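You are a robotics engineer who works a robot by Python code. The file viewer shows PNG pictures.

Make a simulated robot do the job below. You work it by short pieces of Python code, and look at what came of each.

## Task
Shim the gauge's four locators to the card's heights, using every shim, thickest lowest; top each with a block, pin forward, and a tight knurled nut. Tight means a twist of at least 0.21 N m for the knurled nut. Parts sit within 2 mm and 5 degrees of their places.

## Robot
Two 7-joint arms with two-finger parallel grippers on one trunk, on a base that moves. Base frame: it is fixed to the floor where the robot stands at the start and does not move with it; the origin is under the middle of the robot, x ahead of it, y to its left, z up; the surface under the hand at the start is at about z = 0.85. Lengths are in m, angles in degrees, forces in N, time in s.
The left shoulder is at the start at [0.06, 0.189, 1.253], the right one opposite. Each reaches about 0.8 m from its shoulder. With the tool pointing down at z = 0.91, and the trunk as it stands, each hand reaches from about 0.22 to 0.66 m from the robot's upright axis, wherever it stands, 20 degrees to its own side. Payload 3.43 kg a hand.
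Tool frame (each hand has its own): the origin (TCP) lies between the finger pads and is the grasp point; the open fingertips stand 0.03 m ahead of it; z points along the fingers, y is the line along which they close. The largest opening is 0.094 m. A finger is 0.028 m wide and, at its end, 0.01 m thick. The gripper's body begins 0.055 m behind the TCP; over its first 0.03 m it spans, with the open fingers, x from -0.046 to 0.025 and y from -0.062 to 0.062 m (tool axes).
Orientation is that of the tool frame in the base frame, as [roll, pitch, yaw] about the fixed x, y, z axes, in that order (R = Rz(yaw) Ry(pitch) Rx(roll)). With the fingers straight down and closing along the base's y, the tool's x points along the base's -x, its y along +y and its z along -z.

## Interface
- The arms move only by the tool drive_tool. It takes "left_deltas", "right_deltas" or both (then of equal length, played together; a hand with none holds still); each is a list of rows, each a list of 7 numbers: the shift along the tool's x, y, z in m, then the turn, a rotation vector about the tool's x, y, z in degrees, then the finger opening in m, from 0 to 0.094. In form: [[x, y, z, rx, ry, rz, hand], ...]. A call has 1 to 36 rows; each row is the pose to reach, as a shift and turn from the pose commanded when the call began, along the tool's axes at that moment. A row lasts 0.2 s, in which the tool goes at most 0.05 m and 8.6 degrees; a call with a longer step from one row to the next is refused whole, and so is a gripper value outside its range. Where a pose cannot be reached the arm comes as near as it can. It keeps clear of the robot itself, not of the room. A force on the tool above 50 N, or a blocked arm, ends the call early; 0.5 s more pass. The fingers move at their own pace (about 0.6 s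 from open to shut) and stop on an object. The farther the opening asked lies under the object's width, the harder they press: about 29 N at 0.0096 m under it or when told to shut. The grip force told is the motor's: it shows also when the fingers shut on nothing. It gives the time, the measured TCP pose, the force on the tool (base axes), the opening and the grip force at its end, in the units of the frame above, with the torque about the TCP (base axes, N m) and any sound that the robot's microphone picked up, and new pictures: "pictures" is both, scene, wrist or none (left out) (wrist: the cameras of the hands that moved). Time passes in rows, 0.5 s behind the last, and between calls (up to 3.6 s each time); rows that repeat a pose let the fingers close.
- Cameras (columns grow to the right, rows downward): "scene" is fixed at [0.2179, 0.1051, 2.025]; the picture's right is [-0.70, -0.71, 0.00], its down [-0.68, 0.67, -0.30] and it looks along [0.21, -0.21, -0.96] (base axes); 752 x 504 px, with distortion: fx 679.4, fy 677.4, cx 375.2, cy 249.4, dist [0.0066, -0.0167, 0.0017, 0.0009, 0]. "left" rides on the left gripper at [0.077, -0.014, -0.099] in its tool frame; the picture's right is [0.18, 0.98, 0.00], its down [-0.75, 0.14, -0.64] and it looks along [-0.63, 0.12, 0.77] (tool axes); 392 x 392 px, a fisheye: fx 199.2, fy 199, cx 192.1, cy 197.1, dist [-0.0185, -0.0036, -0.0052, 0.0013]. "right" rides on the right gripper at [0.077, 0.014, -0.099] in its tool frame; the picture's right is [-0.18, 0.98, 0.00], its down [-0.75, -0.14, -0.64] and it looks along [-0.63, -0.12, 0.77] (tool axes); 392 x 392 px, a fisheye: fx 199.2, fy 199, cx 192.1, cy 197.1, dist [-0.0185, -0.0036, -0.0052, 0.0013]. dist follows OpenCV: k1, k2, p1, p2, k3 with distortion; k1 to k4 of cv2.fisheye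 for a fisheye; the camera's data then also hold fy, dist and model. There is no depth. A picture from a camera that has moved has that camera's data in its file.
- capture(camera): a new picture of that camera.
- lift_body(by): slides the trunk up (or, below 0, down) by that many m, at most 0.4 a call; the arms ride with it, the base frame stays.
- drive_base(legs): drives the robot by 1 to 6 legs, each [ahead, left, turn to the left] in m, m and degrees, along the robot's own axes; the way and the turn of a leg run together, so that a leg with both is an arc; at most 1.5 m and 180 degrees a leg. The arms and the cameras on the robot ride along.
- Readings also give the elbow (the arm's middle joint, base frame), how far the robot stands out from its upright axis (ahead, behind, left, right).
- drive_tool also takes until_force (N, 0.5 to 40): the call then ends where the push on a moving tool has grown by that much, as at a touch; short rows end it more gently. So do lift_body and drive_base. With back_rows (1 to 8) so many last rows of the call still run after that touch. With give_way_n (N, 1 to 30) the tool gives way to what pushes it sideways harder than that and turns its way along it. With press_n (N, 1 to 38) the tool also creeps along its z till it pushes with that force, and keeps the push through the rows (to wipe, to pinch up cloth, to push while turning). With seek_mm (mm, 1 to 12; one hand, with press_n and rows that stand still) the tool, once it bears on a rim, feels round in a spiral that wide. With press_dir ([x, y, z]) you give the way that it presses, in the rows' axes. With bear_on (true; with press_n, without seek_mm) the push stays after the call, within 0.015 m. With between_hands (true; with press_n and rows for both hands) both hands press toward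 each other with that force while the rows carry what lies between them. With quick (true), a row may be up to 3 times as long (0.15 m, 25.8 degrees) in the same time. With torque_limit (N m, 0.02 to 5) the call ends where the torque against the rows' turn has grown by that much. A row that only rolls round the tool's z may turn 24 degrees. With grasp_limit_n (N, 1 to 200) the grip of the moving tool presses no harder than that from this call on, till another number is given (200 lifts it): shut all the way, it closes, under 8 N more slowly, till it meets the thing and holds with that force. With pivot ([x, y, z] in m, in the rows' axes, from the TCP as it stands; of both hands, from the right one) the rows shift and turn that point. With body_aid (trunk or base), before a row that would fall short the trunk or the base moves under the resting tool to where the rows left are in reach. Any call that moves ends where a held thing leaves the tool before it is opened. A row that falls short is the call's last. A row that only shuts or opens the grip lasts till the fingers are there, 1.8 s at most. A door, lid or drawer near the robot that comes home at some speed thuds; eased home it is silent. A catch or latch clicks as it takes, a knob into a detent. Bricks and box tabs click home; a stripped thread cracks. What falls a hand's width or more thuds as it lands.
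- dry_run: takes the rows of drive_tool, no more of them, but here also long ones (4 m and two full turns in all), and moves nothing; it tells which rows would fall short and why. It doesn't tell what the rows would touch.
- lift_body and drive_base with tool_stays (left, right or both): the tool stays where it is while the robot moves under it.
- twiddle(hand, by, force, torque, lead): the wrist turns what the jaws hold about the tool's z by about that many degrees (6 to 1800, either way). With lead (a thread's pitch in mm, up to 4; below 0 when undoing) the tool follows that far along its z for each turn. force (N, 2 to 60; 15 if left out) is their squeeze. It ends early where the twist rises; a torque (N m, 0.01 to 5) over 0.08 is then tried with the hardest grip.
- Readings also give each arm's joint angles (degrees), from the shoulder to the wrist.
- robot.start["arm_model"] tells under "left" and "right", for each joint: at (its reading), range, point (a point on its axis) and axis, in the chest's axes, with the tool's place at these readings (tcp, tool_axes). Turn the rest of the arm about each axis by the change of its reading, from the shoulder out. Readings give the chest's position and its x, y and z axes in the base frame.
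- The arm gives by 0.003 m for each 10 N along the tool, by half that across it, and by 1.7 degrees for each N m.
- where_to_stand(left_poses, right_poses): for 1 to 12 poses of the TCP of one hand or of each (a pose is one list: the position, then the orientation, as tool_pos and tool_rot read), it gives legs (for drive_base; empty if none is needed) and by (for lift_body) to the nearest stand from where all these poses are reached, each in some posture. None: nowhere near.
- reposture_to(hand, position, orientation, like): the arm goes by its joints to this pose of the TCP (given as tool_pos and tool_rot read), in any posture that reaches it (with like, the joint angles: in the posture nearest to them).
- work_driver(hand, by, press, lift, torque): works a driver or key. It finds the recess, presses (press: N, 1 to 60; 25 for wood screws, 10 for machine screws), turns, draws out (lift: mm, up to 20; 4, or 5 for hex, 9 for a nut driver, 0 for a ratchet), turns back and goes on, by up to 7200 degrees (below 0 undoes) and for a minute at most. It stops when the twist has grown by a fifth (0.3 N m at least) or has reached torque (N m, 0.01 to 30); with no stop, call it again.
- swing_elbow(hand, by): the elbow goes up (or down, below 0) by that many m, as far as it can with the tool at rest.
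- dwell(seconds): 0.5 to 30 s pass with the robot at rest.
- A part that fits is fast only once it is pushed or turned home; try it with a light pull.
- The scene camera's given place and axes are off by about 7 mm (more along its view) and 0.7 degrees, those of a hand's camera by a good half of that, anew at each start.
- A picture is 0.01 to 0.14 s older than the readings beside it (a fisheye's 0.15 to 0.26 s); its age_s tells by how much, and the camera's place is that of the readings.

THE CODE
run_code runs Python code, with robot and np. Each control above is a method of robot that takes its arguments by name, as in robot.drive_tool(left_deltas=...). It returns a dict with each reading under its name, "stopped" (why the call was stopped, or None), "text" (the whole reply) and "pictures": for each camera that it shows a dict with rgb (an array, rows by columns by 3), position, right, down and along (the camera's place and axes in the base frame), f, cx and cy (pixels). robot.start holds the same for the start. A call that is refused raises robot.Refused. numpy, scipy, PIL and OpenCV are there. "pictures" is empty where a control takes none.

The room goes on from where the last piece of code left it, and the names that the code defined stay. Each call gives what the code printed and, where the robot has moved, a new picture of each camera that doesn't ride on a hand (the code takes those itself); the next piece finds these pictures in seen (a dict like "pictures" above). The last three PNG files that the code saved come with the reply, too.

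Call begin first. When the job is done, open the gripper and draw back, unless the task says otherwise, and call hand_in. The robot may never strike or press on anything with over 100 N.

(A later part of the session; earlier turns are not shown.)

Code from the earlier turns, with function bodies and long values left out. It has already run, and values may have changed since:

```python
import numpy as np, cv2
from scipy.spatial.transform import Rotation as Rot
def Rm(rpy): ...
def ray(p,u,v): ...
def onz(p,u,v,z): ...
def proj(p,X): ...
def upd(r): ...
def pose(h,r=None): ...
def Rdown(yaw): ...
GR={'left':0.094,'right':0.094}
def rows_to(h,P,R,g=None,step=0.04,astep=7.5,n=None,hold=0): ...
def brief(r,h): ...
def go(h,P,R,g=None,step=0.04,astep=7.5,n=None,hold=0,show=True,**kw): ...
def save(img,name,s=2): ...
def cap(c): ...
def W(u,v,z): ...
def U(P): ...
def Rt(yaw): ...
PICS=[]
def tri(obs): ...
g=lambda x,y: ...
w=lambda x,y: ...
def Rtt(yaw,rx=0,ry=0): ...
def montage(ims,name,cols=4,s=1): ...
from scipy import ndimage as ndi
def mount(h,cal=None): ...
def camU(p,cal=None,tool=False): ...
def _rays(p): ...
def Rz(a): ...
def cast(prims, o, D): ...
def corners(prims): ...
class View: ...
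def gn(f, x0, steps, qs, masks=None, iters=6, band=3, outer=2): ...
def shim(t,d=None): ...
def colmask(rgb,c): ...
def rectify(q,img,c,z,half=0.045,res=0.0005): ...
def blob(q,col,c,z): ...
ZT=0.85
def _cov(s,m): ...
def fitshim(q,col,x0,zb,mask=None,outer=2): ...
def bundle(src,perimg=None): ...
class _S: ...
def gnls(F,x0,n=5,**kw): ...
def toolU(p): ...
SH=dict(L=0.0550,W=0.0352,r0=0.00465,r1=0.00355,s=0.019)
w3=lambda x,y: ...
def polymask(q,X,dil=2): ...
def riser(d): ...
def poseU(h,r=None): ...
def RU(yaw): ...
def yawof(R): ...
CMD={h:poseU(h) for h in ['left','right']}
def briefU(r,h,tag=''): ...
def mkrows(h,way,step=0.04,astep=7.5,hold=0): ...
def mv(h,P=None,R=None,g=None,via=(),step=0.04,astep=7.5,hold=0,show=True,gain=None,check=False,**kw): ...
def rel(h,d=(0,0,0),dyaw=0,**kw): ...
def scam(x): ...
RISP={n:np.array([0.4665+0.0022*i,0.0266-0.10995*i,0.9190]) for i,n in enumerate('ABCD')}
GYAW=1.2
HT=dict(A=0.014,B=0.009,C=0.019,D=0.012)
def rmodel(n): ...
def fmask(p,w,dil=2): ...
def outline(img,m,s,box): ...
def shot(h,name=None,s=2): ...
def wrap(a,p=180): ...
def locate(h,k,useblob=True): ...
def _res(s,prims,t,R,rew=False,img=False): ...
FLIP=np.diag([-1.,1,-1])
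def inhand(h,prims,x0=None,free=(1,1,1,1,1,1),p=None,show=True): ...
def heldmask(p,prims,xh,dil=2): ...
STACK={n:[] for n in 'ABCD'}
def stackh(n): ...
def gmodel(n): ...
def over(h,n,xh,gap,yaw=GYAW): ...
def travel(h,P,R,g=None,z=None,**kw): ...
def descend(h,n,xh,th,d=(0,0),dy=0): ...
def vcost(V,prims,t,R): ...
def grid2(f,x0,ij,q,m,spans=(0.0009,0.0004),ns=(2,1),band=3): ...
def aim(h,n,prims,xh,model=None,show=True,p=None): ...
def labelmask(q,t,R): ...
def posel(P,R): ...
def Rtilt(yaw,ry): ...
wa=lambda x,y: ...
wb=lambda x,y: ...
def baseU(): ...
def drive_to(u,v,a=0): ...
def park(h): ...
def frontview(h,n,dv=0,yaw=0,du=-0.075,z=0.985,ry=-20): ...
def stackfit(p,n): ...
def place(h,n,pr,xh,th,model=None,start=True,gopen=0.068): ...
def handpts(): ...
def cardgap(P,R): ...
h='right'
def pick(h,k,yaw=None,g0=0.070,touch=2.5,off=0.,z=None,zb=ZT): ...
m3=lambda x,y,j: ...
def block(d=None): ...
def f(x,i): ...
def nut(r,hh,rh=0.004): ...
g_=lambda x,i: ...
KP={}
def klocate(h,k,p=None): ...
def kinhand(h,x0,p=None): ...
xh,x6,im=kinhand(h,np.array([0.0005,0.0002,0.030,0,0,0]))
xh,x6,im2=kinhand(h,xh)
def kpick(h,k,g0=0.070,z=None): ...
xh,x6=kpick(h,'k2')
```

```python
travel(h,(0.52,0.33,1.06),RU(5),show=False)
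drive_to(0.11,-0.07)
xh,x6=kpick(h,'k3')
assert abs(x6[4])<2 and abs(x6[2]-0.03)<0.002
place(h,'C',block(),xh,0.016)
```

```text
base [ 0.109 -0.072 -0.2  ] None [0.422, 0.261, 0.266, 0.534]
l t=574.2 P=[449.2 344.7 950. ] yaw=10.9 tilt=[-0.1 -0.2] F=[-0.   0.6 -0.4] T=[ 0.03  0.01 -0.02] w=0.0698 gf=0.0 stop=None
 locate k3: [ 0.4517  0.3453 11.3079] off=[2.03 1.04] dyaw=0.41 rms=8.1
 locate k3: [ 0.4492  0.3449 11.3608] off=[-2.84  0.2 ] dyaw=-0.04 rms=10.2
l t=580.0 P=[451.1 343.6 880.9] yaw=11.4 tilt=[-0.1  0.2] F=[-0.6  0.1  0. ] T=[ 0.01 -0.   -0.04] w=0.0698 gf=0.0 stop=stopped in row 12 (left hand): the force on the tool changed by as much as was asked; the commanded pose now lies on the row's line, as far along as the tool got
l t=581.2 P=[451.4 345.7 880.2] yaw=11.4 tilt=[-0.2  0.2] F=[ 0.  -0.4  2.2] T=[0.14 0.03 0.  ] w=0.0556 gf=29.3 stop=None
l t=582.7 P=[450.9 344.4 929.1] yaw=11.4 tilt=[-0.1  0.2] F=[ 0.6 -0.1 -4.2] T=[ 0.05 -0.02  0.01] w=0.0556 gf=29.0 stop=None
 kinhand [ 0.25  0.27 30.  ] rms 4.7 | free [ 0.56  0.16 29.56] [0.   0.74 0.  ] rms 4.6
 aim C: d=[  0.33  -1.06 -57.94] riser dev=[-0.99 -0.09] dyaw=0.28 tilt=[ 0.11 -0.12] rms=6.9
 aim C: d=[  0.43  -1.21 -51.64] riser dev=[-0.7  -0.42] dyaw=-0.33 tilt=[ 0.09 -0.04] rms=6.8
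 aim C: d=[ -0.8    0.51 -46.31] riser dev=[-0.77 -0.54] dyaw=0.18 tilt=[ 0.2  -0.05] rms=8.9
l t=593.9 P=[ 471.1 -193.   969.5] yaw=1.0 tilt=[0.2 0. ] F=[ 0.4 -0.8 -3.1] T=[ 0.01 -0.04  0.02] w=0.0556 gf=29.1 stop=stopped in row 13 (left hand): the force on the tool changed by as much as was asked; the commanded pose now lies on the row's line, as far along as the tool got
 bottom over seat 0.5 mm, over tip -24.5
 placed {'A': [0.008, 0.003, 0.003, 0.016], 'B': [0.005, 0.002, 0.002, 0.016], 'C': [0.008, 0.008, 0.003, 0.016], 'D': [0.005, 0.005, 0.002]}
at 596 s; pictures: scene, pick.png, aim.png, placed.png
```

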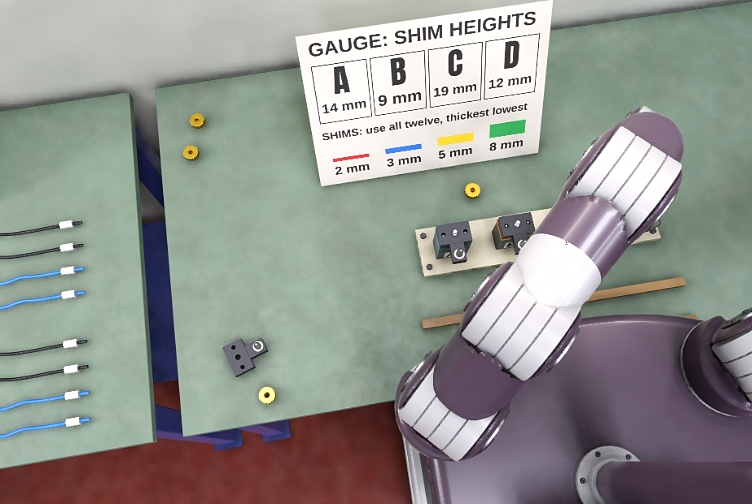

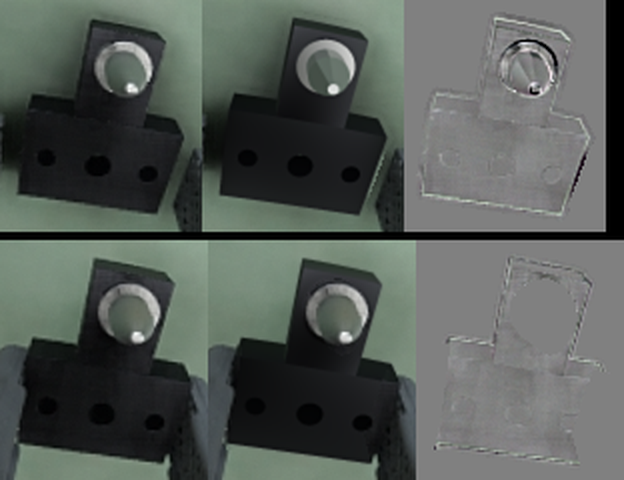

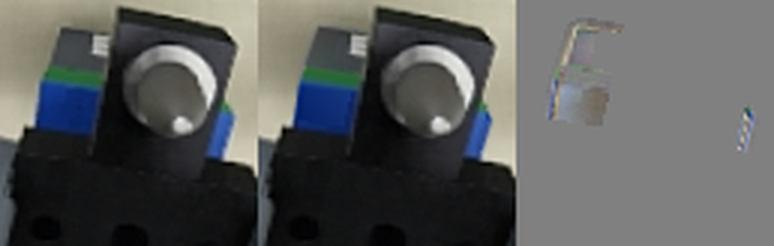

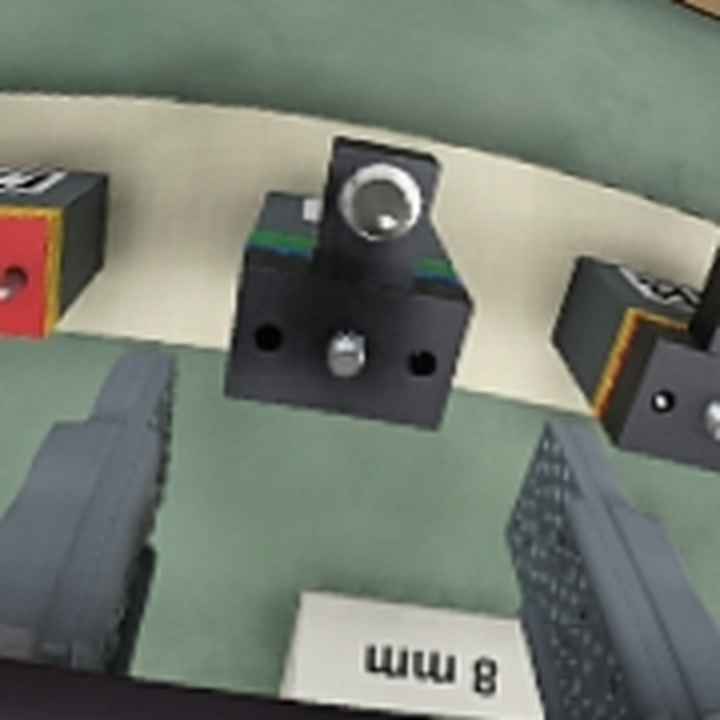

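```python
travel(h,(0.49,0.25,1.05),RU(50),show=False)
xh,x6=kpick(h,'k4')
assert abs(x6[4])<2 and abs(x6[2]-0.03)<0.002
travel(h,(0.49,0.25,1.05),RU(40),show=False)
place(h,'D',block(),xh,0.016)
```

```text
l t=602.3 P=[325.6 423.  950.9] yaw=107.5 tilt=[-0.1 -0. ] F=[-0.5  0.3  0.4] T=[ 0.03  0.01 -0.01] w=0.0699 gf=0.1 stop=None
 locate k4: [  0.3232   0.4239 109.3225] off=[-1.94  0.21] dyaw=1.84 rms=8.2
 locate k4: [  0.3223   0.423  109.6328] off=[-0.8  -0.99] dyaw=0.20 rms=9.6
l t=608.0 P=[325.3 423.  879.4] yaw=109.4 tilt=[0.1 0. ] F=[-0.1  0.2  0.2] T=[0.01 0.01 0.  ] w=0.0699 gf=0.0 stop=stopped in row 11 (left hand): the force on the tool changed by as much as was asked; the commanded pose now lies on the row's line, as far along as the tool got
l t=609.1 P=[323.5 423.1 880.1] yaw=109.4 tilt=[0.1 0. ] F=[ 0.9 -1.1  1.1] T=[ 0.04 -0.11 -0.01] w=0.0558 gf=28.9 stop=None
l t=610.9 P=[323.6 423.7 929.8] yaw=109.4 tilt=[0.1 0. ] F=[ 0.2  1.1 -3.5] T=[-0.01  0.03  0.03] w=0.0558 gf=28.6 stop=None
 kinhand [-0.11  0.25 30.  ] rms 6.5 | free [2.00e-02 1.80e-01 2.98e+01] [ 0.    0.17 -0.07] rms 6.4
 aim D: d=[  1.93  -0.39 -51.49] riser dev=[-1.15 -0.63] dyaw=0.06 tilt=[0.17 0.09] rms=6.9
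 aim D: d=[  0.61  -0.53 -47.  ] riser dev=[-0.04 -0.7 ] dyaw=0.04 tilt=[0.18 0.07] rms=7.6
 aim D: d=[  0.47   0.39 -40.27] riser dev=[-0.73 -0.44] dyaw=-0.01 tilt=[0.22 0.12] rms=9.3
l t=624.4 P=[ 473.4 -304.8  962.4] yaw=1.2 tilt=[0.1 0.1] F=[-0.3 -0.4 -2.7] T=[-0.05 -0.02 -0.01] w=0.0558 gf=28.9 stop=stopped in row 13 (left hand): the force on the tool changed by as much as was asked; the commanded pose now lies on the row's line, as far along as the tool got
 bottom over seat 0.4 mm, over tip -24.6
 placed {'A': [0.008, 0.003, 0.003, 0.016], 'B': [0.005, 0.002, 0.002, 0.016], 'C': [0.008, 0.008, 0.003, 0.016], 'D': [0.005, 0.005, 0.002, 0.016]}
at 626 s; pictures: scene, pick.png, aim.png, placed.png
```

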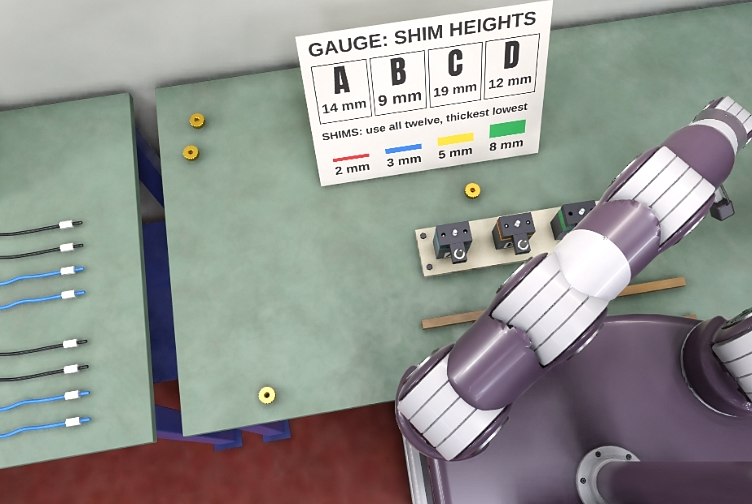

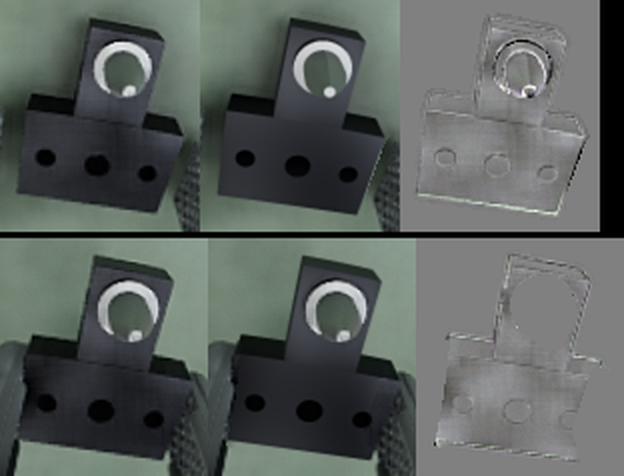

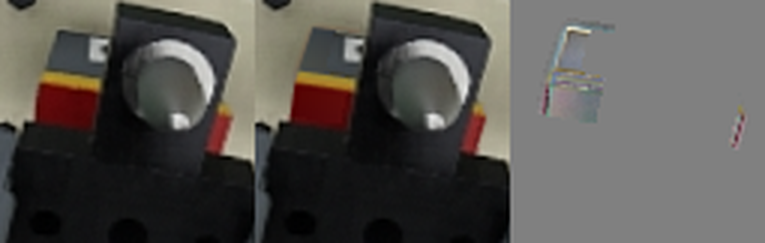

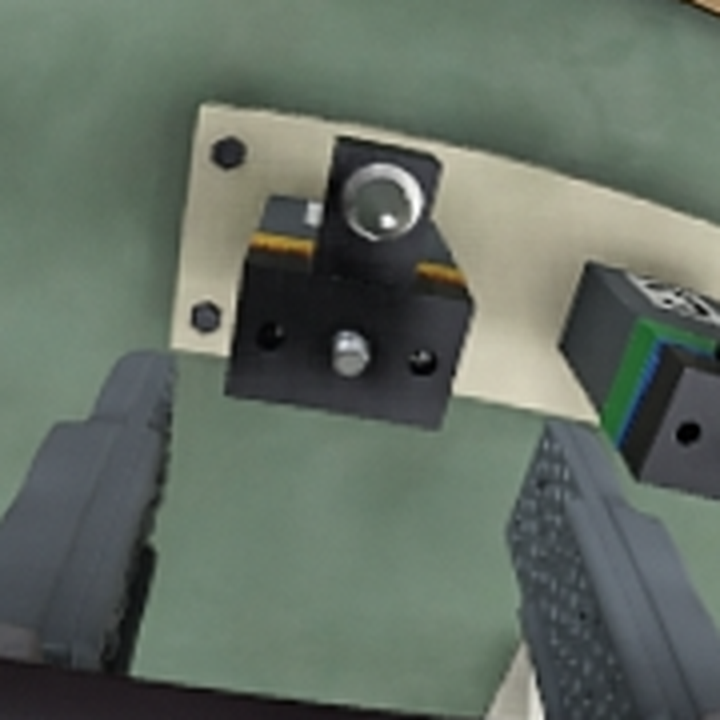

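```python
travel(h,(0.49,0.25,1.05),RU(0),g=0.094,show=False)
NP={'n1':np.array([0.7943,0.4627]),'n2':np.array([0.7275,0.4786]),'n3':np.array([0.5737,-0.036]),'n4':np.array([0.2524,0.3816])}
n0=len(PICS); c=NP['n4']
for P,yaw in [((c[0]+0.01,c[1],0.90),0),((c[0],c[1]+0.01,0.89),70),((c[0]+0.045,c[1]+0.04,0.888),-140)]:
    if yaw==-140: 
        travel(h,(c[0]+0.02,c[1]+0.03,0.93),RU(-30),show=False,z=0.93); yaw=-110
    travel(h,P,RU(yaw),hold=2,show=False,z=0.93 if len(PICS)>n0 else None); shot(h)
ims=[]
for p in PICS[n0:]:
    u_,v_=proj(camU(p),np.array([*c,0.857]))[0].astype(int); ims.append(p['rgb'][v_-32:v_+32,u_-32:u_+32])
montage(ims,'m.png',3,9)
```

```text
at 643 s; pictures: scene, m.png
```

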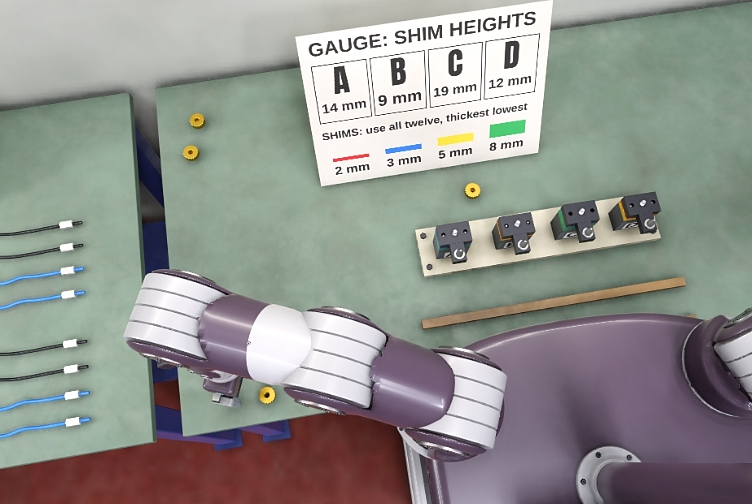

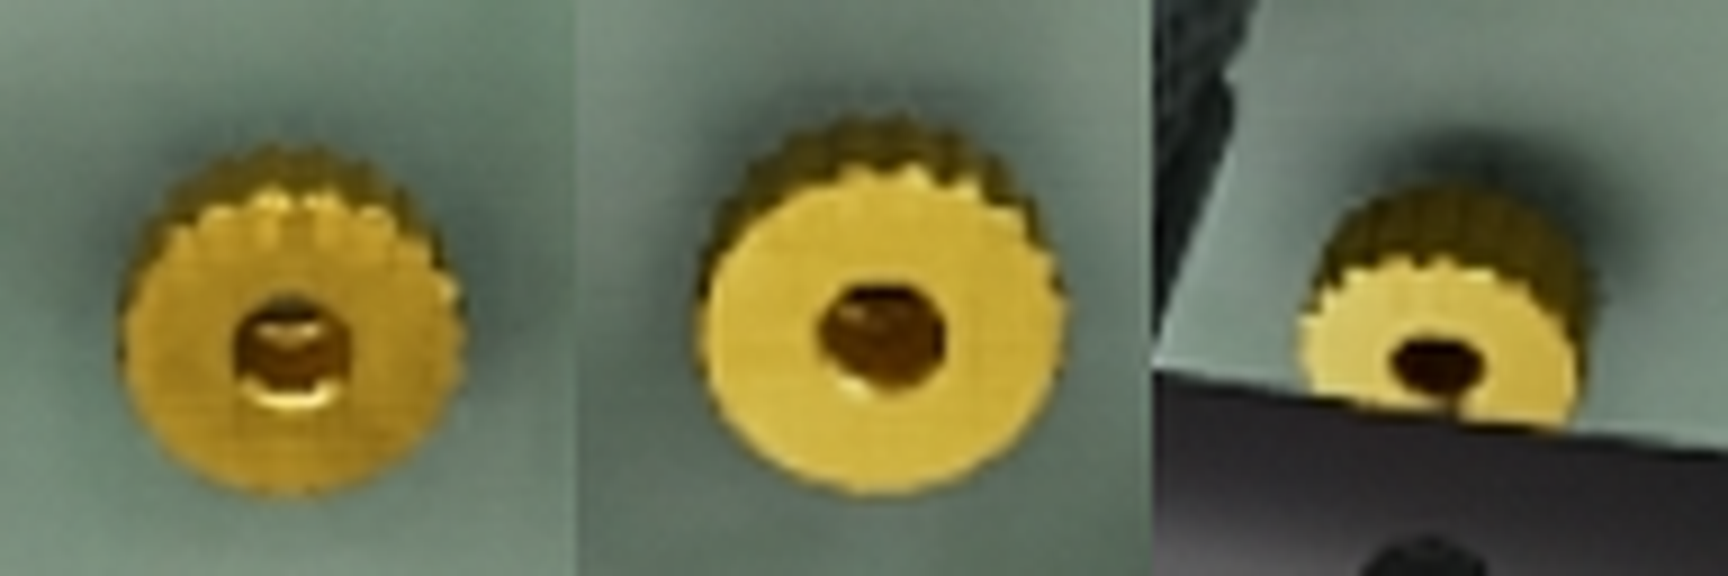

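```python
qn=[camU(p) for p in PICS[n0:]]; ms=[fmask(p,0.094) for p in PICS[n0:]]; off=np.zeros((3,2))
g_=lambda x,i:(nut(x[2],x[3],x[4]),np.array([x[0]+off[i,0],x[1]+off[i,1],ZT]),np.eye(3))
xn=np.array([*c,0.0148,0.013,0.0047])
for rep in range(2):
    for i in range(3):
        off[i],V=grid2(lambda y,j:(nut(*xn[2:]),np.array([xn[0]+y[0],xn[1]+y[1],ZT]),np.eye(3)),off[i],(0,1),qn[i],ms[i])
    xn,Vs=gn(g_,xn,[0,0,2e-4,3e-4,2e-4],qn,ms,outer=2)
print(xn.round(4),off.round(4)); montage([V.res(*g_(xn,i),img=True) for i,V in enumerate(Vs)],'n.png',1,5)
ND=xn[2:].copy(); NP['n4']=xn[:2]+off.mean(0)
def nlocate(h,k,sp=0.0009):
    p=shot(h); q=camU(p); m=fmask(p,p['w'])
    f=lambda x,i:(nut(*ND),np.array([x[0],x[1],ZT]),np.eye(3))
    x,V=grid2(f,NP[k],(0,1),q,m,spans=(sp,0.0004)); NP[k]=x
    t,R=toolU(p); d=np.array([x[0],x[1],ZT])-t; d=d-R[:,2]*d[2]/R[2,2]
    print(f' locate {k}: {x.round(4)} off={(d[:2]*1e3).round(2)} rms={V.rms:.1f}')
    return d,V.res(*f(x,0),img=True)
def ninhand(h,x0,p=None):
    p=p or shot(h); q=camU(p,tool=True); m=fmask(p,p['w'],1); pr=nut(*ND)
    f=lambda x,i:(pr,x[:3],FLIP)
    x,V=grid2(f,x0,(0,1),q,m,spans=(0.0006,0.0003))
    x3,Vs=gn(f,x,[2e-4,2e-4,4e-4,0,0,0],[q],[m],outer=2)
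    print(' ninhand',(x[:3]*1e3).round(2),'rms %.1f'%V.rms,'| free',(x3[:3]*1e3).round(2))
    return x,V.res(*f(x,0),img=True)
def npick(h,k,yaw,up=0.0045,z=None):
    c=NP[k]
    travel(h,(c[0],c[1],0.93),RU(yaw),g=0.048,hold=2,z=z)
    d,im1=nlocate(h,k,0.0015); assert np.linalg.norm(d[:2])<0.008
    r=rel(h,(d[0],d[1],0.89-poseU(h)[0][2]),step=0.005,hold=1,show=False,until_force=5); assert not r['stopped']
    d,im2=nlocate(h,k); assert np.linalg.norm(d[:2])<0.0045
    r=rel(h,(d[0]*.8,d[1]*.8,-0.016),step=0.001,until_force=2.5)
    z0=poseU(h)[0][2]; assert r['stopped'] and abs(z0-0.88)<0.003,z0
    rel(h,(0,0,up+0.0005),step=0.002,hold=1)
    d,im2=nlocate(h,k)
    if abs(CMD[h][1][:,0]@d)>0.0008: rel(h,(d[0],d[1],0),hold=1,show=False); d,im2=nlocate(h,k)
    r=mv(h,g=0.018,hold=3); assert 0.025<r[h+'_gripper_width']<0.033
    r=rel(h,(0,0,0.04),step=0.01,hold=1); assert 0.025<r[h+'_gripper_width']<0.033
    xh,im4=ninhand(h,np.array([0,0.0002,0.030+up,0,0,0]))
    montage([im2,im4],'pick.png',1,5)
    return xh
travel(h,(c[0]+0.02,c[1]+0.02,0.93),RU(-30),show=False,z=0.93)
xh=npick(h,'n4',20,z=0.93)
```

```text
[0.2524 0.3816 0.0144 0.0127 0.0049] [[ 0.0019 -0.0005]
 [-0.0009  0.001 ]
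 [-0.0021 -0.0042]]
l t=647.4 P=[253.2 380.  927.7] yaw=20.0 tilt=[0.3 0.2] F=[-0.2  0.5 -0.4] T=[ 0.01  0.01 -0.03] w=0.0481 gf=0.1 stop=None
 locate n4: [0.2532 0.3817] off=[0.52 0.91] rms=13.9
 locate n4: [0.2531 0.3815] off=[-0.88 -0.66] rms=13.7
l t=652.4 P=[254.  380.7 879.4] yaw=19.9 tilt=[0.3 0.2] F=[-0.4 -0.  -0.9] T=[-0.02  0.01 -0.02] w=0.0481 gf=0.1 stop=stopped in row 13 (left hand): the force on the tool changed by as much as was asked; the commanded pose now lies on the row's line, as far along as the tool got
l t=653.5 P=[252.1 381.7 884.7] yaw=19.9 tilt=[0.3 0.2] F=[-0.6  0.2 -0.1] T=[ 0.01  0.02 -0.02] w=0.0481 gf=0.0 stop=None
 locate n4: [0.2537 0.3824] off=[1.24 1.11] rms=11.3
 locate n4: [0.254  0.3831] off=[1.   0.69] rms=12.6
l t=655.2 P=[254.2 383.1 885. ] yaw=19.9 tilt=[0.3 0.2] F=[-0.2 -0.  -0.7] T=[0.02 0.01 0.  ] w=0.0267 gf=25.6 stop=None
l t=656.4 P=[254.6 381.6 925.1] yaw=19.9 tilt=[0.3 0.2] F=[ 0.5 -0.2  0.7] T=[ 0.02  0.   -0.01] w=0.0267 gf=24.8 stop=None
 ninhand [ 0.32  0.9  34.5 ] rms 13.8 | free [-1.27  1.4  37.31]
at 656 s; pictures: scene, n.png, pick.png
```

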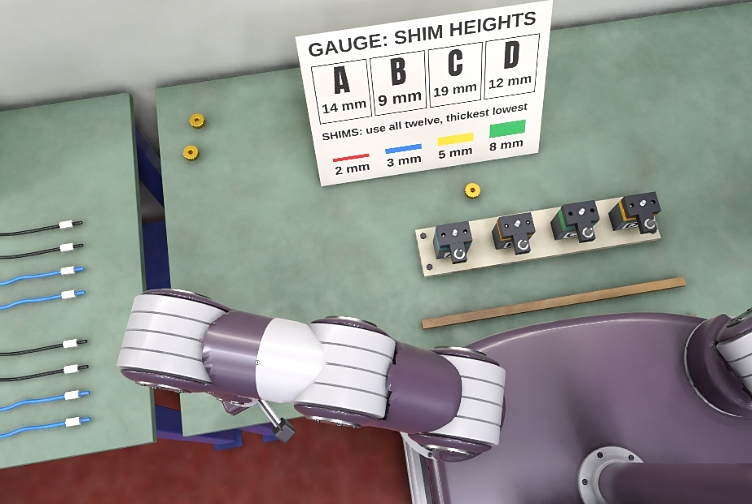

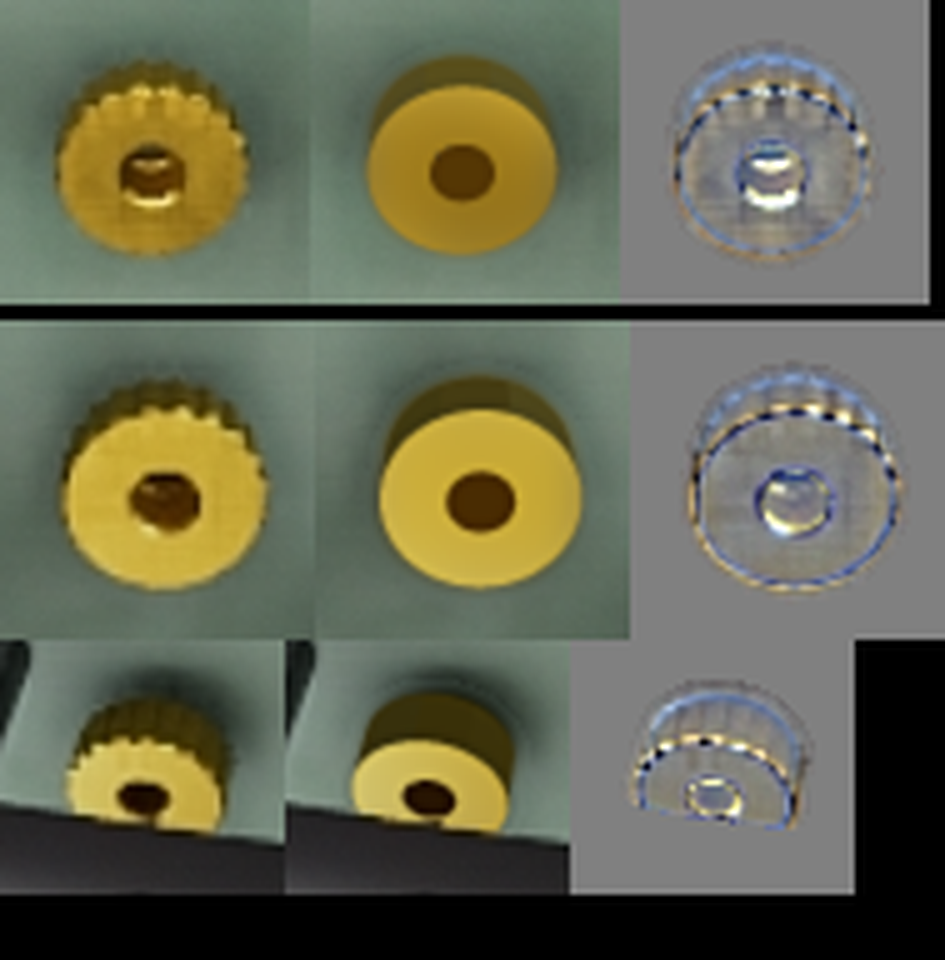

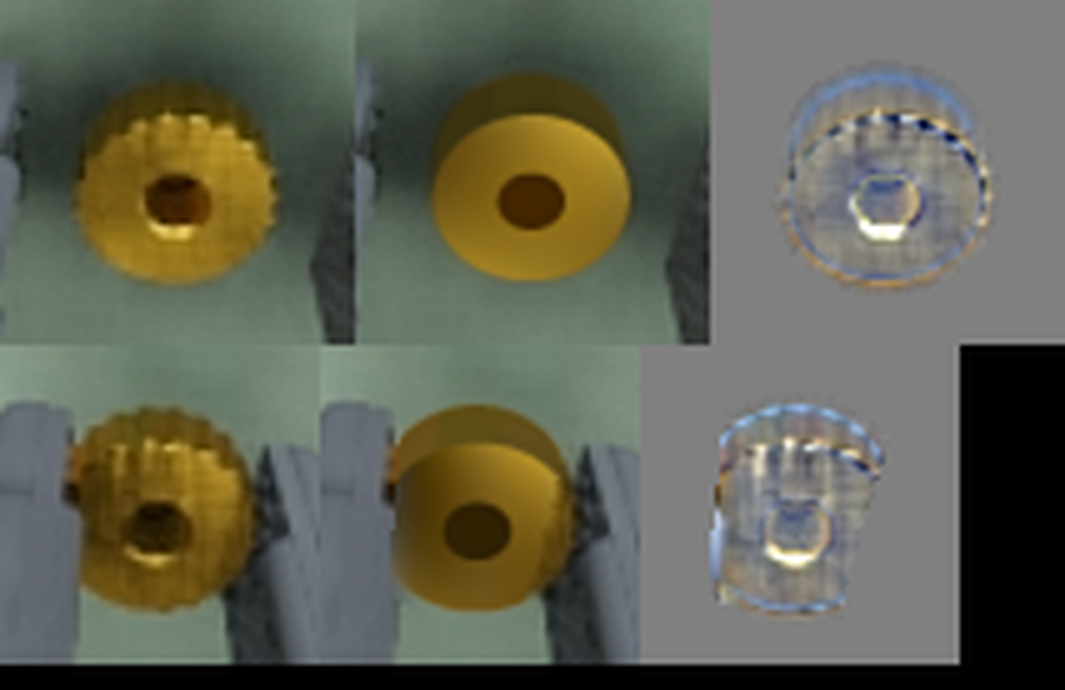

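```python
ids=list(range(n0,n0+7)); qn=[camU(PICS[i]) for i in ids]; ms=[fmask(PICS[i],PICS[i]['w']) for i in ids]
def nut(r,hh,rh=0.004,z0=0.): return [('cyl',0,0,z0,z0+hh,r,r,3),('cyl',0,0,z0+hh,z0+hh+1e-5,rh,rh,1)]
for z0 in (0.002,0.004,0.006):
    X=[]
    for i in range(len(ids)):
        y,V=grid2(lambda y,j:(nut(0.0140,0.0115,0.0047,z0),np.array([y[0],y[1],ZT]),np.eye(3)),[0.2522,0.3812],(0,1),qn[i],ms[i]); X.append([*y,V.rms])
    X=np.array(X); print(z0,X.mean(0).round(4),((X[:,:2]-X[:,:2].mean(0))*1e3).round(1).tolist())
travel(h,(0.44,0.30,1.0),RU(0),hold=1,z=1.0)
# look at the held nut from the side with the right camera
rows=mkrows('right',[((0.40,-0.15,1.10),RU(0),0.094),((0.50,0.10,1.06),RU(80),0.094)])
print(robot.dry_run(right_deltas=rows)['text'])
```

```text
0.002 [ 0.2525  0.3813 12.86  ] [[1.1, -0.3], [-1.0, 0.8], [-1.7, -2.9], [0.2, 0.1], [0.1, -0.0], [0.5, 0.8], [0.9, 1.5]]
0.004 [ 0.252  0.381 12.7  ] [[0.8, -0.2], [-0.7, 0.1], [-0.4, -0.9], [0.0, -0.1], [-0.3, -0.4], [0.1, 0.4], [0.5, 1.1]]
0.006 [ 0.2515  0.3807 13.0065] [[0.4, -0.2], [-0.3, -0.6], [1.0, 1.2], [-0.2, -0.3], [-0.7, -0.8], [-0.3, -0.0], [0.1, 0.7]]
l t=658.5 P=[ 439.1  299.7 1002.7] yaw=-0.2 tilt=[0.2 0.2] F=[-0.5  0.4 -0.5] T=[ 0.01 -0.01 -0.05] w=0.0267 gf=25.4 stop=None
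every row is in reach
at 658 s; pictures: scene
```

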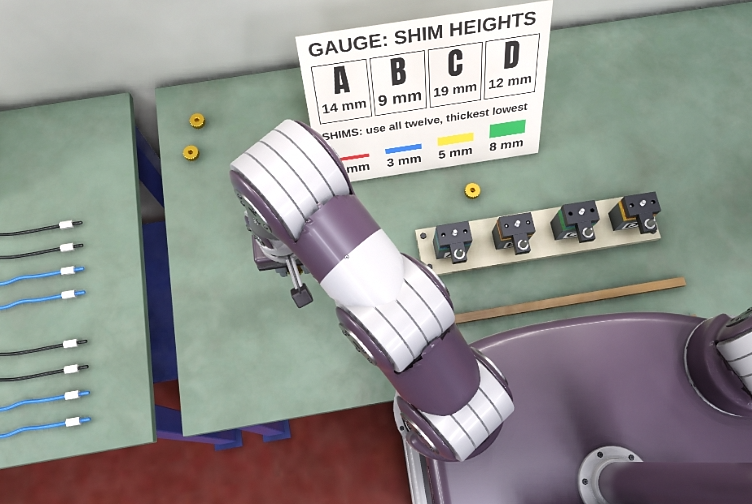

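```python
ND=np.array([0.0140,0.0115,0.0047,0.0045])
xh,im0=ninhand(h,np.array([0,0.0002,0.0350,0,0,0]))
def kmodel(n):
    z=HT[n]; P=[rmodel(n)[0]]+[('box',(-SH['W']/2,-SH['L']/2,a),(SH['W']/2,SH['L']/2,b),[]) for a,b in [(0,sum(STACK[n][:2]) if STACK[n][0]==STACK[n][1] else STACK[n][0]),(sum(STACK[n][:2]) if STACK[n][0]==STACK[n][1] else STACK[n][0],z)]]
    for B in block()[:2]: P.append(('box',(*B[1][:2],z),(*B[2][:2],z+0.016),B[3]))
    P+=[('cyl',0,0,z+0.016,z+0.023,0.0039,0.0039,3),('cyl',0,0,z+0.023,z+0.025,0.0039,0.0028,1)]
    return P
def pinmask(q,n):
    a=np.radians(np.arange(0,360,30))
    X=np.array([[-0.039+r_*np.cos(t_),r_*np.sin(t_),HT[n]+z_] for t_ in a for r_,z_ in ((0.009,0.016),(0.009,0.020),(0.003,0.041))])@Rz(GYAW).T+RISP[n]
    pm=np.zeros((392,392),np.uint8); cv2.fillConvexPoly(pm,cv2.convexHull(np.round(proj(q,X)).astype(np.int32)),1)
    return ndi.binary_dilation(pm>0,iterations=2)
def nutmask(p,xh):
    q=camU(p,tool=True); a=np.radians(np.arange(0,360,20))
    X=np.array([[0.0145*np.cos(t_),0.0145*np.sin(t_),-z_] for t_ in a for z_ in (0.003,0.0165)])+xh[:3]
    pm=np.zeros((392,392),np.uint8); cv2.fillConvexPoly(pm,cv2.convexHull(np.round(proj(q,X)).astype(np.int32)),1)
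    return ndi.binary_dilation(pm>0,iterations=2)
def naim(h,n,xh,held=True):
    p=shot(h); q=camU(p); t0=RISP[n]; M=kmodel(n)
    m=fmask(p,p['w'])|pinmask(q,n)|nutmask(p,xh)
    if (q['position']-t0)[0]<-0.0175: m|=polymask(q,np.array([[-0.018,a,b] for a,b in [(-.0185,-.010),(.0185,-.010),(.0185,-.05),(-.0185,-.05)]])@Rz(GYAW).T+t0,1)
    f=lambda y,j:(M,y[:3],Rz(y[3]))
    y,V=grid2(f,[*t0,GYAW],(0,1),q,m)
    t,R=toolU(p); s=t+R@xh[:3]; d=y[:3]+[0,0,HT[n]+0.025]-s
    print(f' naim {n}: d={(d*1e3).round(2)} riser dev={((y[:2]-t0[:2])*1e3).round(2)} tilt={np.degrees(R[:2,2]).round(2)} rms={V.rms:.1f}')
    return d,V.res(*f(y,0),img=True),p
n='C'
P,R=over(h,n,xh,0.014,45)
travel(h,P+[0,0,0.015],R,show=False); mv(h,P,R,step=0.01,hold=1)
for dz in (0.005,0.005):
    d,im,p=naim(h,n,xh); assert np.linalg.norm(d[:2])<0.006
    rel(h,(d[0]*.9,d[1]*.9,-dz),step=0.003,hold=1,show=False)
d,im,p=naim(h,n,xh)
montage([im0,im],'m.png',1,4); save(p['rgb'][60:230,110:290],'a.png',4)
```

```text
ninhand [ 2.03  0.49 35.  ] rms 16.1 | free [ 1.97  0.52 35.09]
l t=662.7 P=[ 471.6 -191.8 1013.6] yaw=44.9 tilt=[-0.  -0.1] F=[-0.1  0.5 -1.3] T=[-0.01 -0.01  0.04] w=0.0267 gf=25.8 stop=None
 naim C: d=[  0.45  -1.01 -14.44] riser dev=[-1.53 -0.79] tilt=[-0.09 -0.09] rms=9.0
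 naim C: d=[ 0.37 -0.09 -9.58] riser dev=[-1.58 -1.37] tilt=[-0.07 -0.02] rms=8.2
 naim C: d=[-0.14  0.01 -4.65] riser dev=[-1.19 -0.72] tilt=[-0.1   0.02] rms=8.9
at 664 s; pictures: scene, m.png, a.png
```

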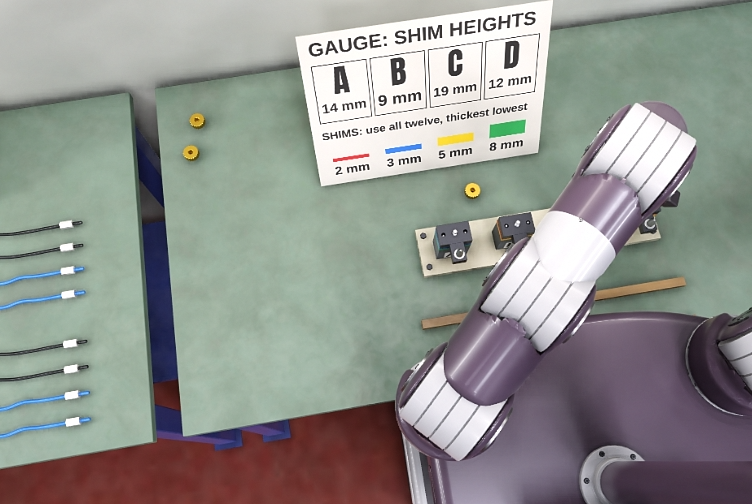

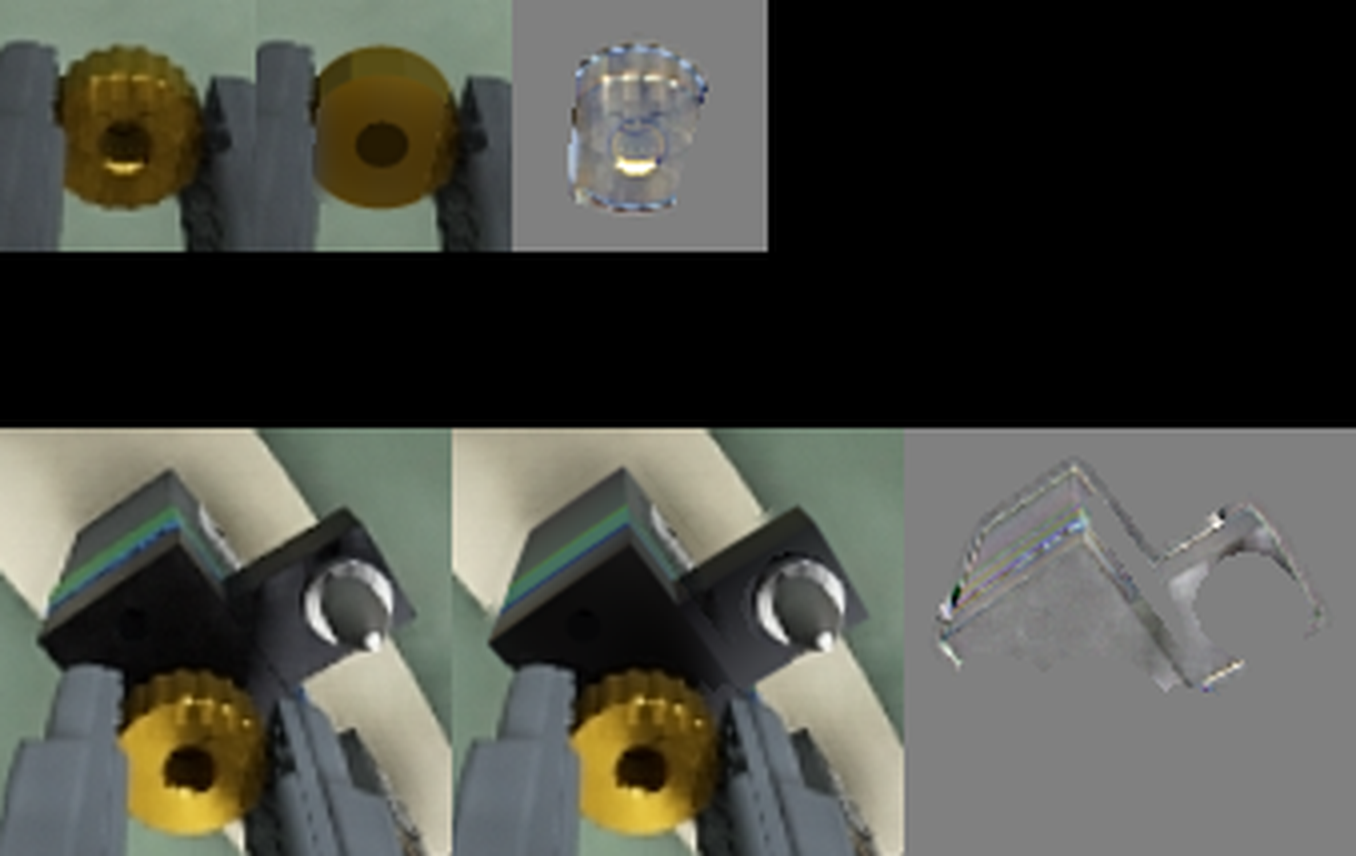

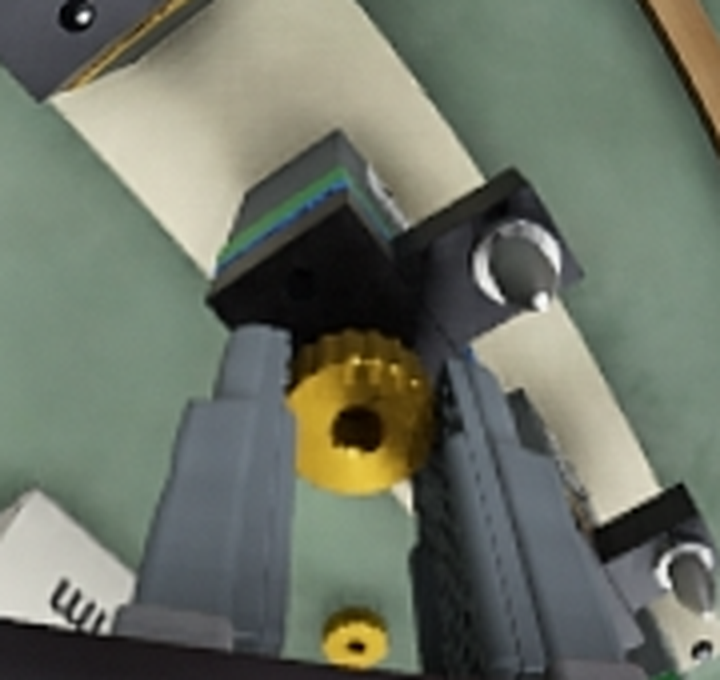

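```python
def nutz(h,n,xh): return (poseU(h)[0][2]-xh[2]-RISP[n][2]-HT[n]-0.016)*1e3
r=rel(h,(d[0]*.7,d[1]*.7,-0.012),step=0.001,until_force=3,hold=1)
print('nut bottom over block',nutz(h,n,xh)); print(r['text'])
d,im,p=naim(h,n,xh); save(p['rgb'][60:230,110:290],'a.png',4)
```

```text
l t=666.9 P=[ 471.4 -192.5  994.5] yaw=44.9 tilt=[-0.1 -0.2] F=[ 0.4 -0.8 -0.5] T=[-0.01 -0.01 -0.02] w=0.0267 gf=25.9 stop=stopped in row 12 (left hand): the force on the tool changed by as much as was asked; the commanded pose now lies on the row's line, as far along as the tool got
nut bottom over block 4.49999999999998
time_s: 666.9
left_tool_pos: [0.2697, -0.4319, 0.9945]
left_tool_rot: [-179.9, -0.2, -170.9]
left_ft_force: [-0.1, -0.9, -0.5]
left_torque: [-0.01, 0.0, -0.02]
left_gripper_width: 0.0267
left_grasp_force: 25.9
left_joint angles: [-45.5, 51.7, 5.4, 96.0, 0.2, 26.8, 90.5]
left_elbow: [0.249, -0.2759, 1.4257]
right_tool_pos: [-0.087, -0.6201, 1.0972]
right_tool_rot: [-180.0, -0.1, 103.9]
right_ft_force: [0.3, -0.3, 0.5]
right_torque: [-0.02, 0.03, 0.01]
right_gripper_width: 0.0682
right_grasp_force: 0.0
right_joint angles: [67.1, 3.3, 41.3, 104.1, 0.0, 31.3, -26.9]
right_elbow: [-0.0481, -0.4503, 1.5174]
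left joints allow a turn about the tool's z of: [260.0, -80.0]
trunk travel left (down, up): [-0.843, 0.147]
robot x, y, heading: [0.0462, -0.1219, -36.0]
stands out: [0.416, 0.261, 0.279, 0.534]
chest position: [0.0472, -0.125, 1.27]
chest axes: [[0.8096, -0.587, -0.0009], [0.587, 0.8096, 0.0018], [-0.0004, -0.002, 1.0]]
stopped in row 12 (left hand): the force on the tool changed by as much as was asked; the commanded pose now lies on the row's line, as far along as the tool got
 naim C: d=[0.14 0.14 4.65] riser dev=[-1.31 -0.51] tilt=[-0.06 -0.08] rms=9.3
at 667 s; pictures: scene, a.png
```

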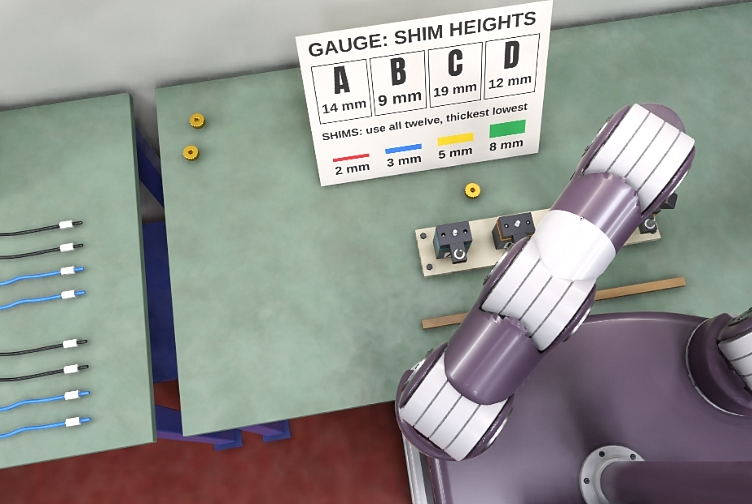

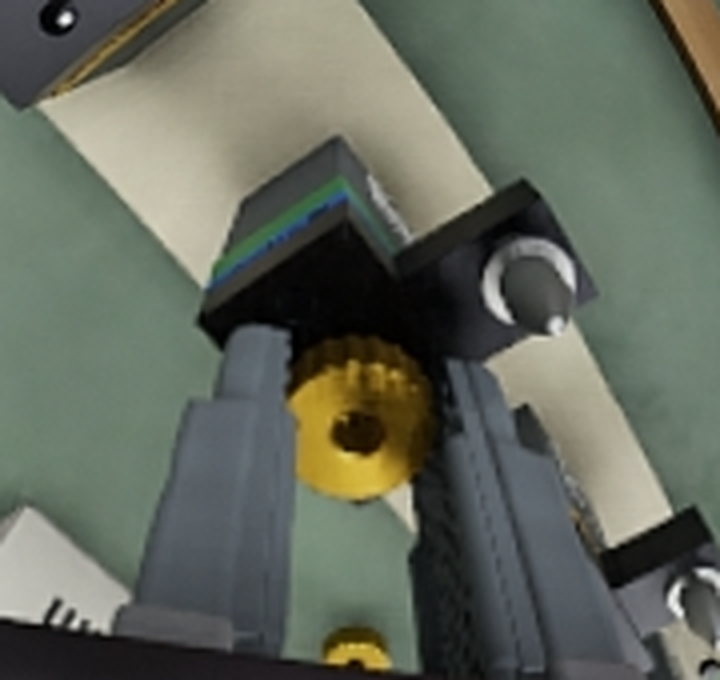

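```python
x2,im=ninhand(h,xh,p=p)
def turn(h,ang,pivot=(0,0),per=12,dz=0.,g=None,**kw):
    N=int(np.ceil(abs(ang)/per)); g=GR[h] if g is None else g
    rows=[[0.,0.,float(dz*i/N),0.,0.,float(ang*i/N),g] for i in range(1,N+1)]
    if np.hypot(*pivot)>0: kw['pivot']=[float(pivot[0]),float(pivot[1]),0.03]
    r=upd(robot.drive_tool(**{h+'_deltas':rows},**kw)); GR[h]=g; CMD[h]=poseU(h); briefU(r,h); return r
piv=((xh[0]+x2[0])/2-0.0002,0.0001)
r=turn(h,175,piv,press_n=3,torque_limit=0.15)
print('nut z',nutz(h,n,xh)); print(r['text'].split('chest axes')[1])
p=shot(h); x3,im=ninhand(h,xh,p=p); save(p['rgb'][60:230,110:290],'a.png',4)
```

```text
ninhand [ 1.33  1.06 35.  ] rms 18.1 | free [ 1.06  1.07 35.41]
l t=670.4 P=[ 470.5 -194.3  993.7] yaw=-130.0 tilt=[-0.1  0.1] F=[1.8 3.4 1.6] T=[ 0.03 -0.05  0.05] w=0.0267 gf=25.5 stop=None
nut z 3.6999999999999567
: [[0.8096, -0.587, -0.0007], [0.587, 0.8096, 0.0013], [-0.0002, -0.0015, 1.0]]
 ninhand [ 1.25  0.   35.  ] rms 17.5 | free [ 1.12  0.21 35.1 ]
at 670 s; pictures: scene, a.png
```

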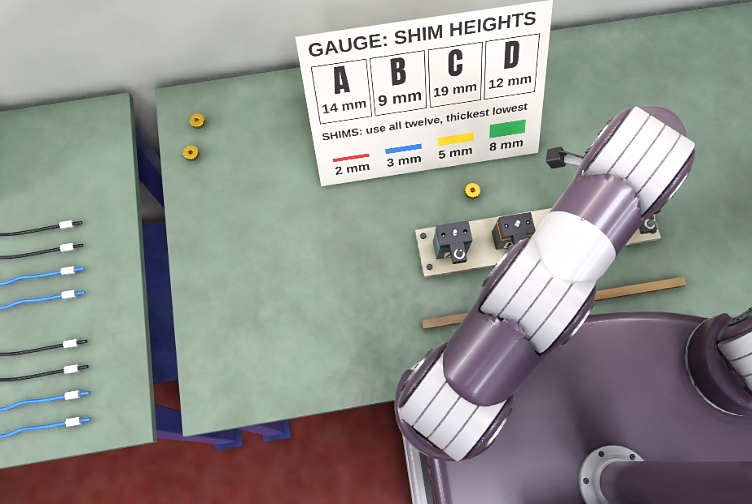

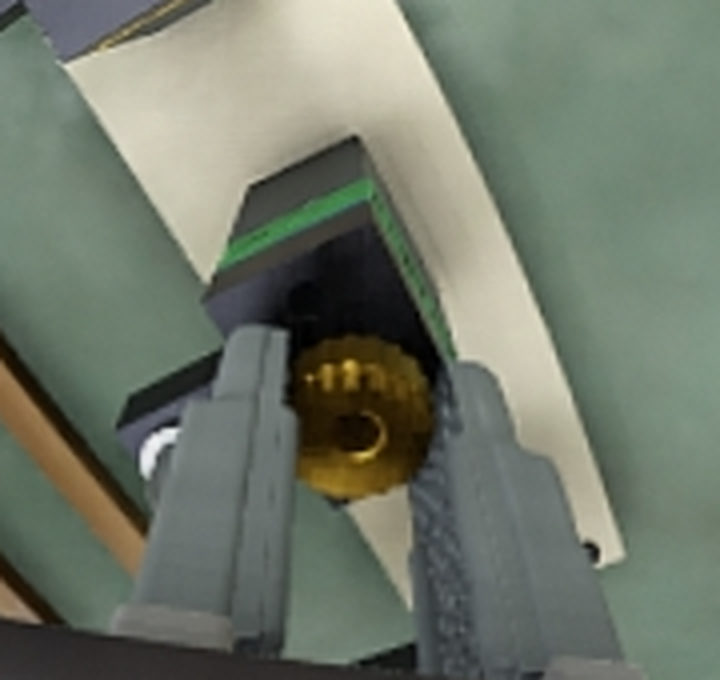

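```python
piv=(0.0012,0.0001)
r=turn(h,75,piv,press_n=3,torque_limit=0.15); print('nut z',nutz(h,n,xh))
r=rel(h,(0,0,0.004),step=0.0005,until_force=6); print('nut z',nutz(h,n,xh))
r=upd(robot.dwell(seconds=0.6)); briefU(r,h)
p=shot(h); x3,im=ninhand(h,xh,p=p); save(p['rgb'][60:230,110:290],'a.png',4)
```

```text
l t=672.2 P=[ 470.8 -193.8  993.7] yaw=155.0 tilt=[0.1 0.2] F=[1.5 4.4 2.1] T=[-0.01 -0.01  0.04] w=0.0267 gf=25.8 stop=None
nut z 3.6999999999999567
l t=674.2 P=[ 470.8 -193.8  993.7] yaw=154.9 tilt=[-0.1  0.4] F=[ 1.   3.4 -1. ] T=[ 0.01  0.02 -0.05] w=0.0268 gf=25.5 stop=stopped in row 8 (left hand): the force on the tool changed by as much as was asked; the commanded pose now lies on the row's line, as far along as the tool got
nut z 3.6999999999999567
l t=674.8 P=[ 470.8 -193.8  993.7] yaw=154.9 tilt=[-0.1  0.4] F=[ 0.5  3.4 -1.6] T=[0.02 0.02 0.  ] w=0.0268 gf=25.1 stop=None
 ninhand [ 0.85  0.31 35.  ] rms 16.7 | free [ 0.82  0.25 34.98]
at 675 s; pictures: scene, a.png
```

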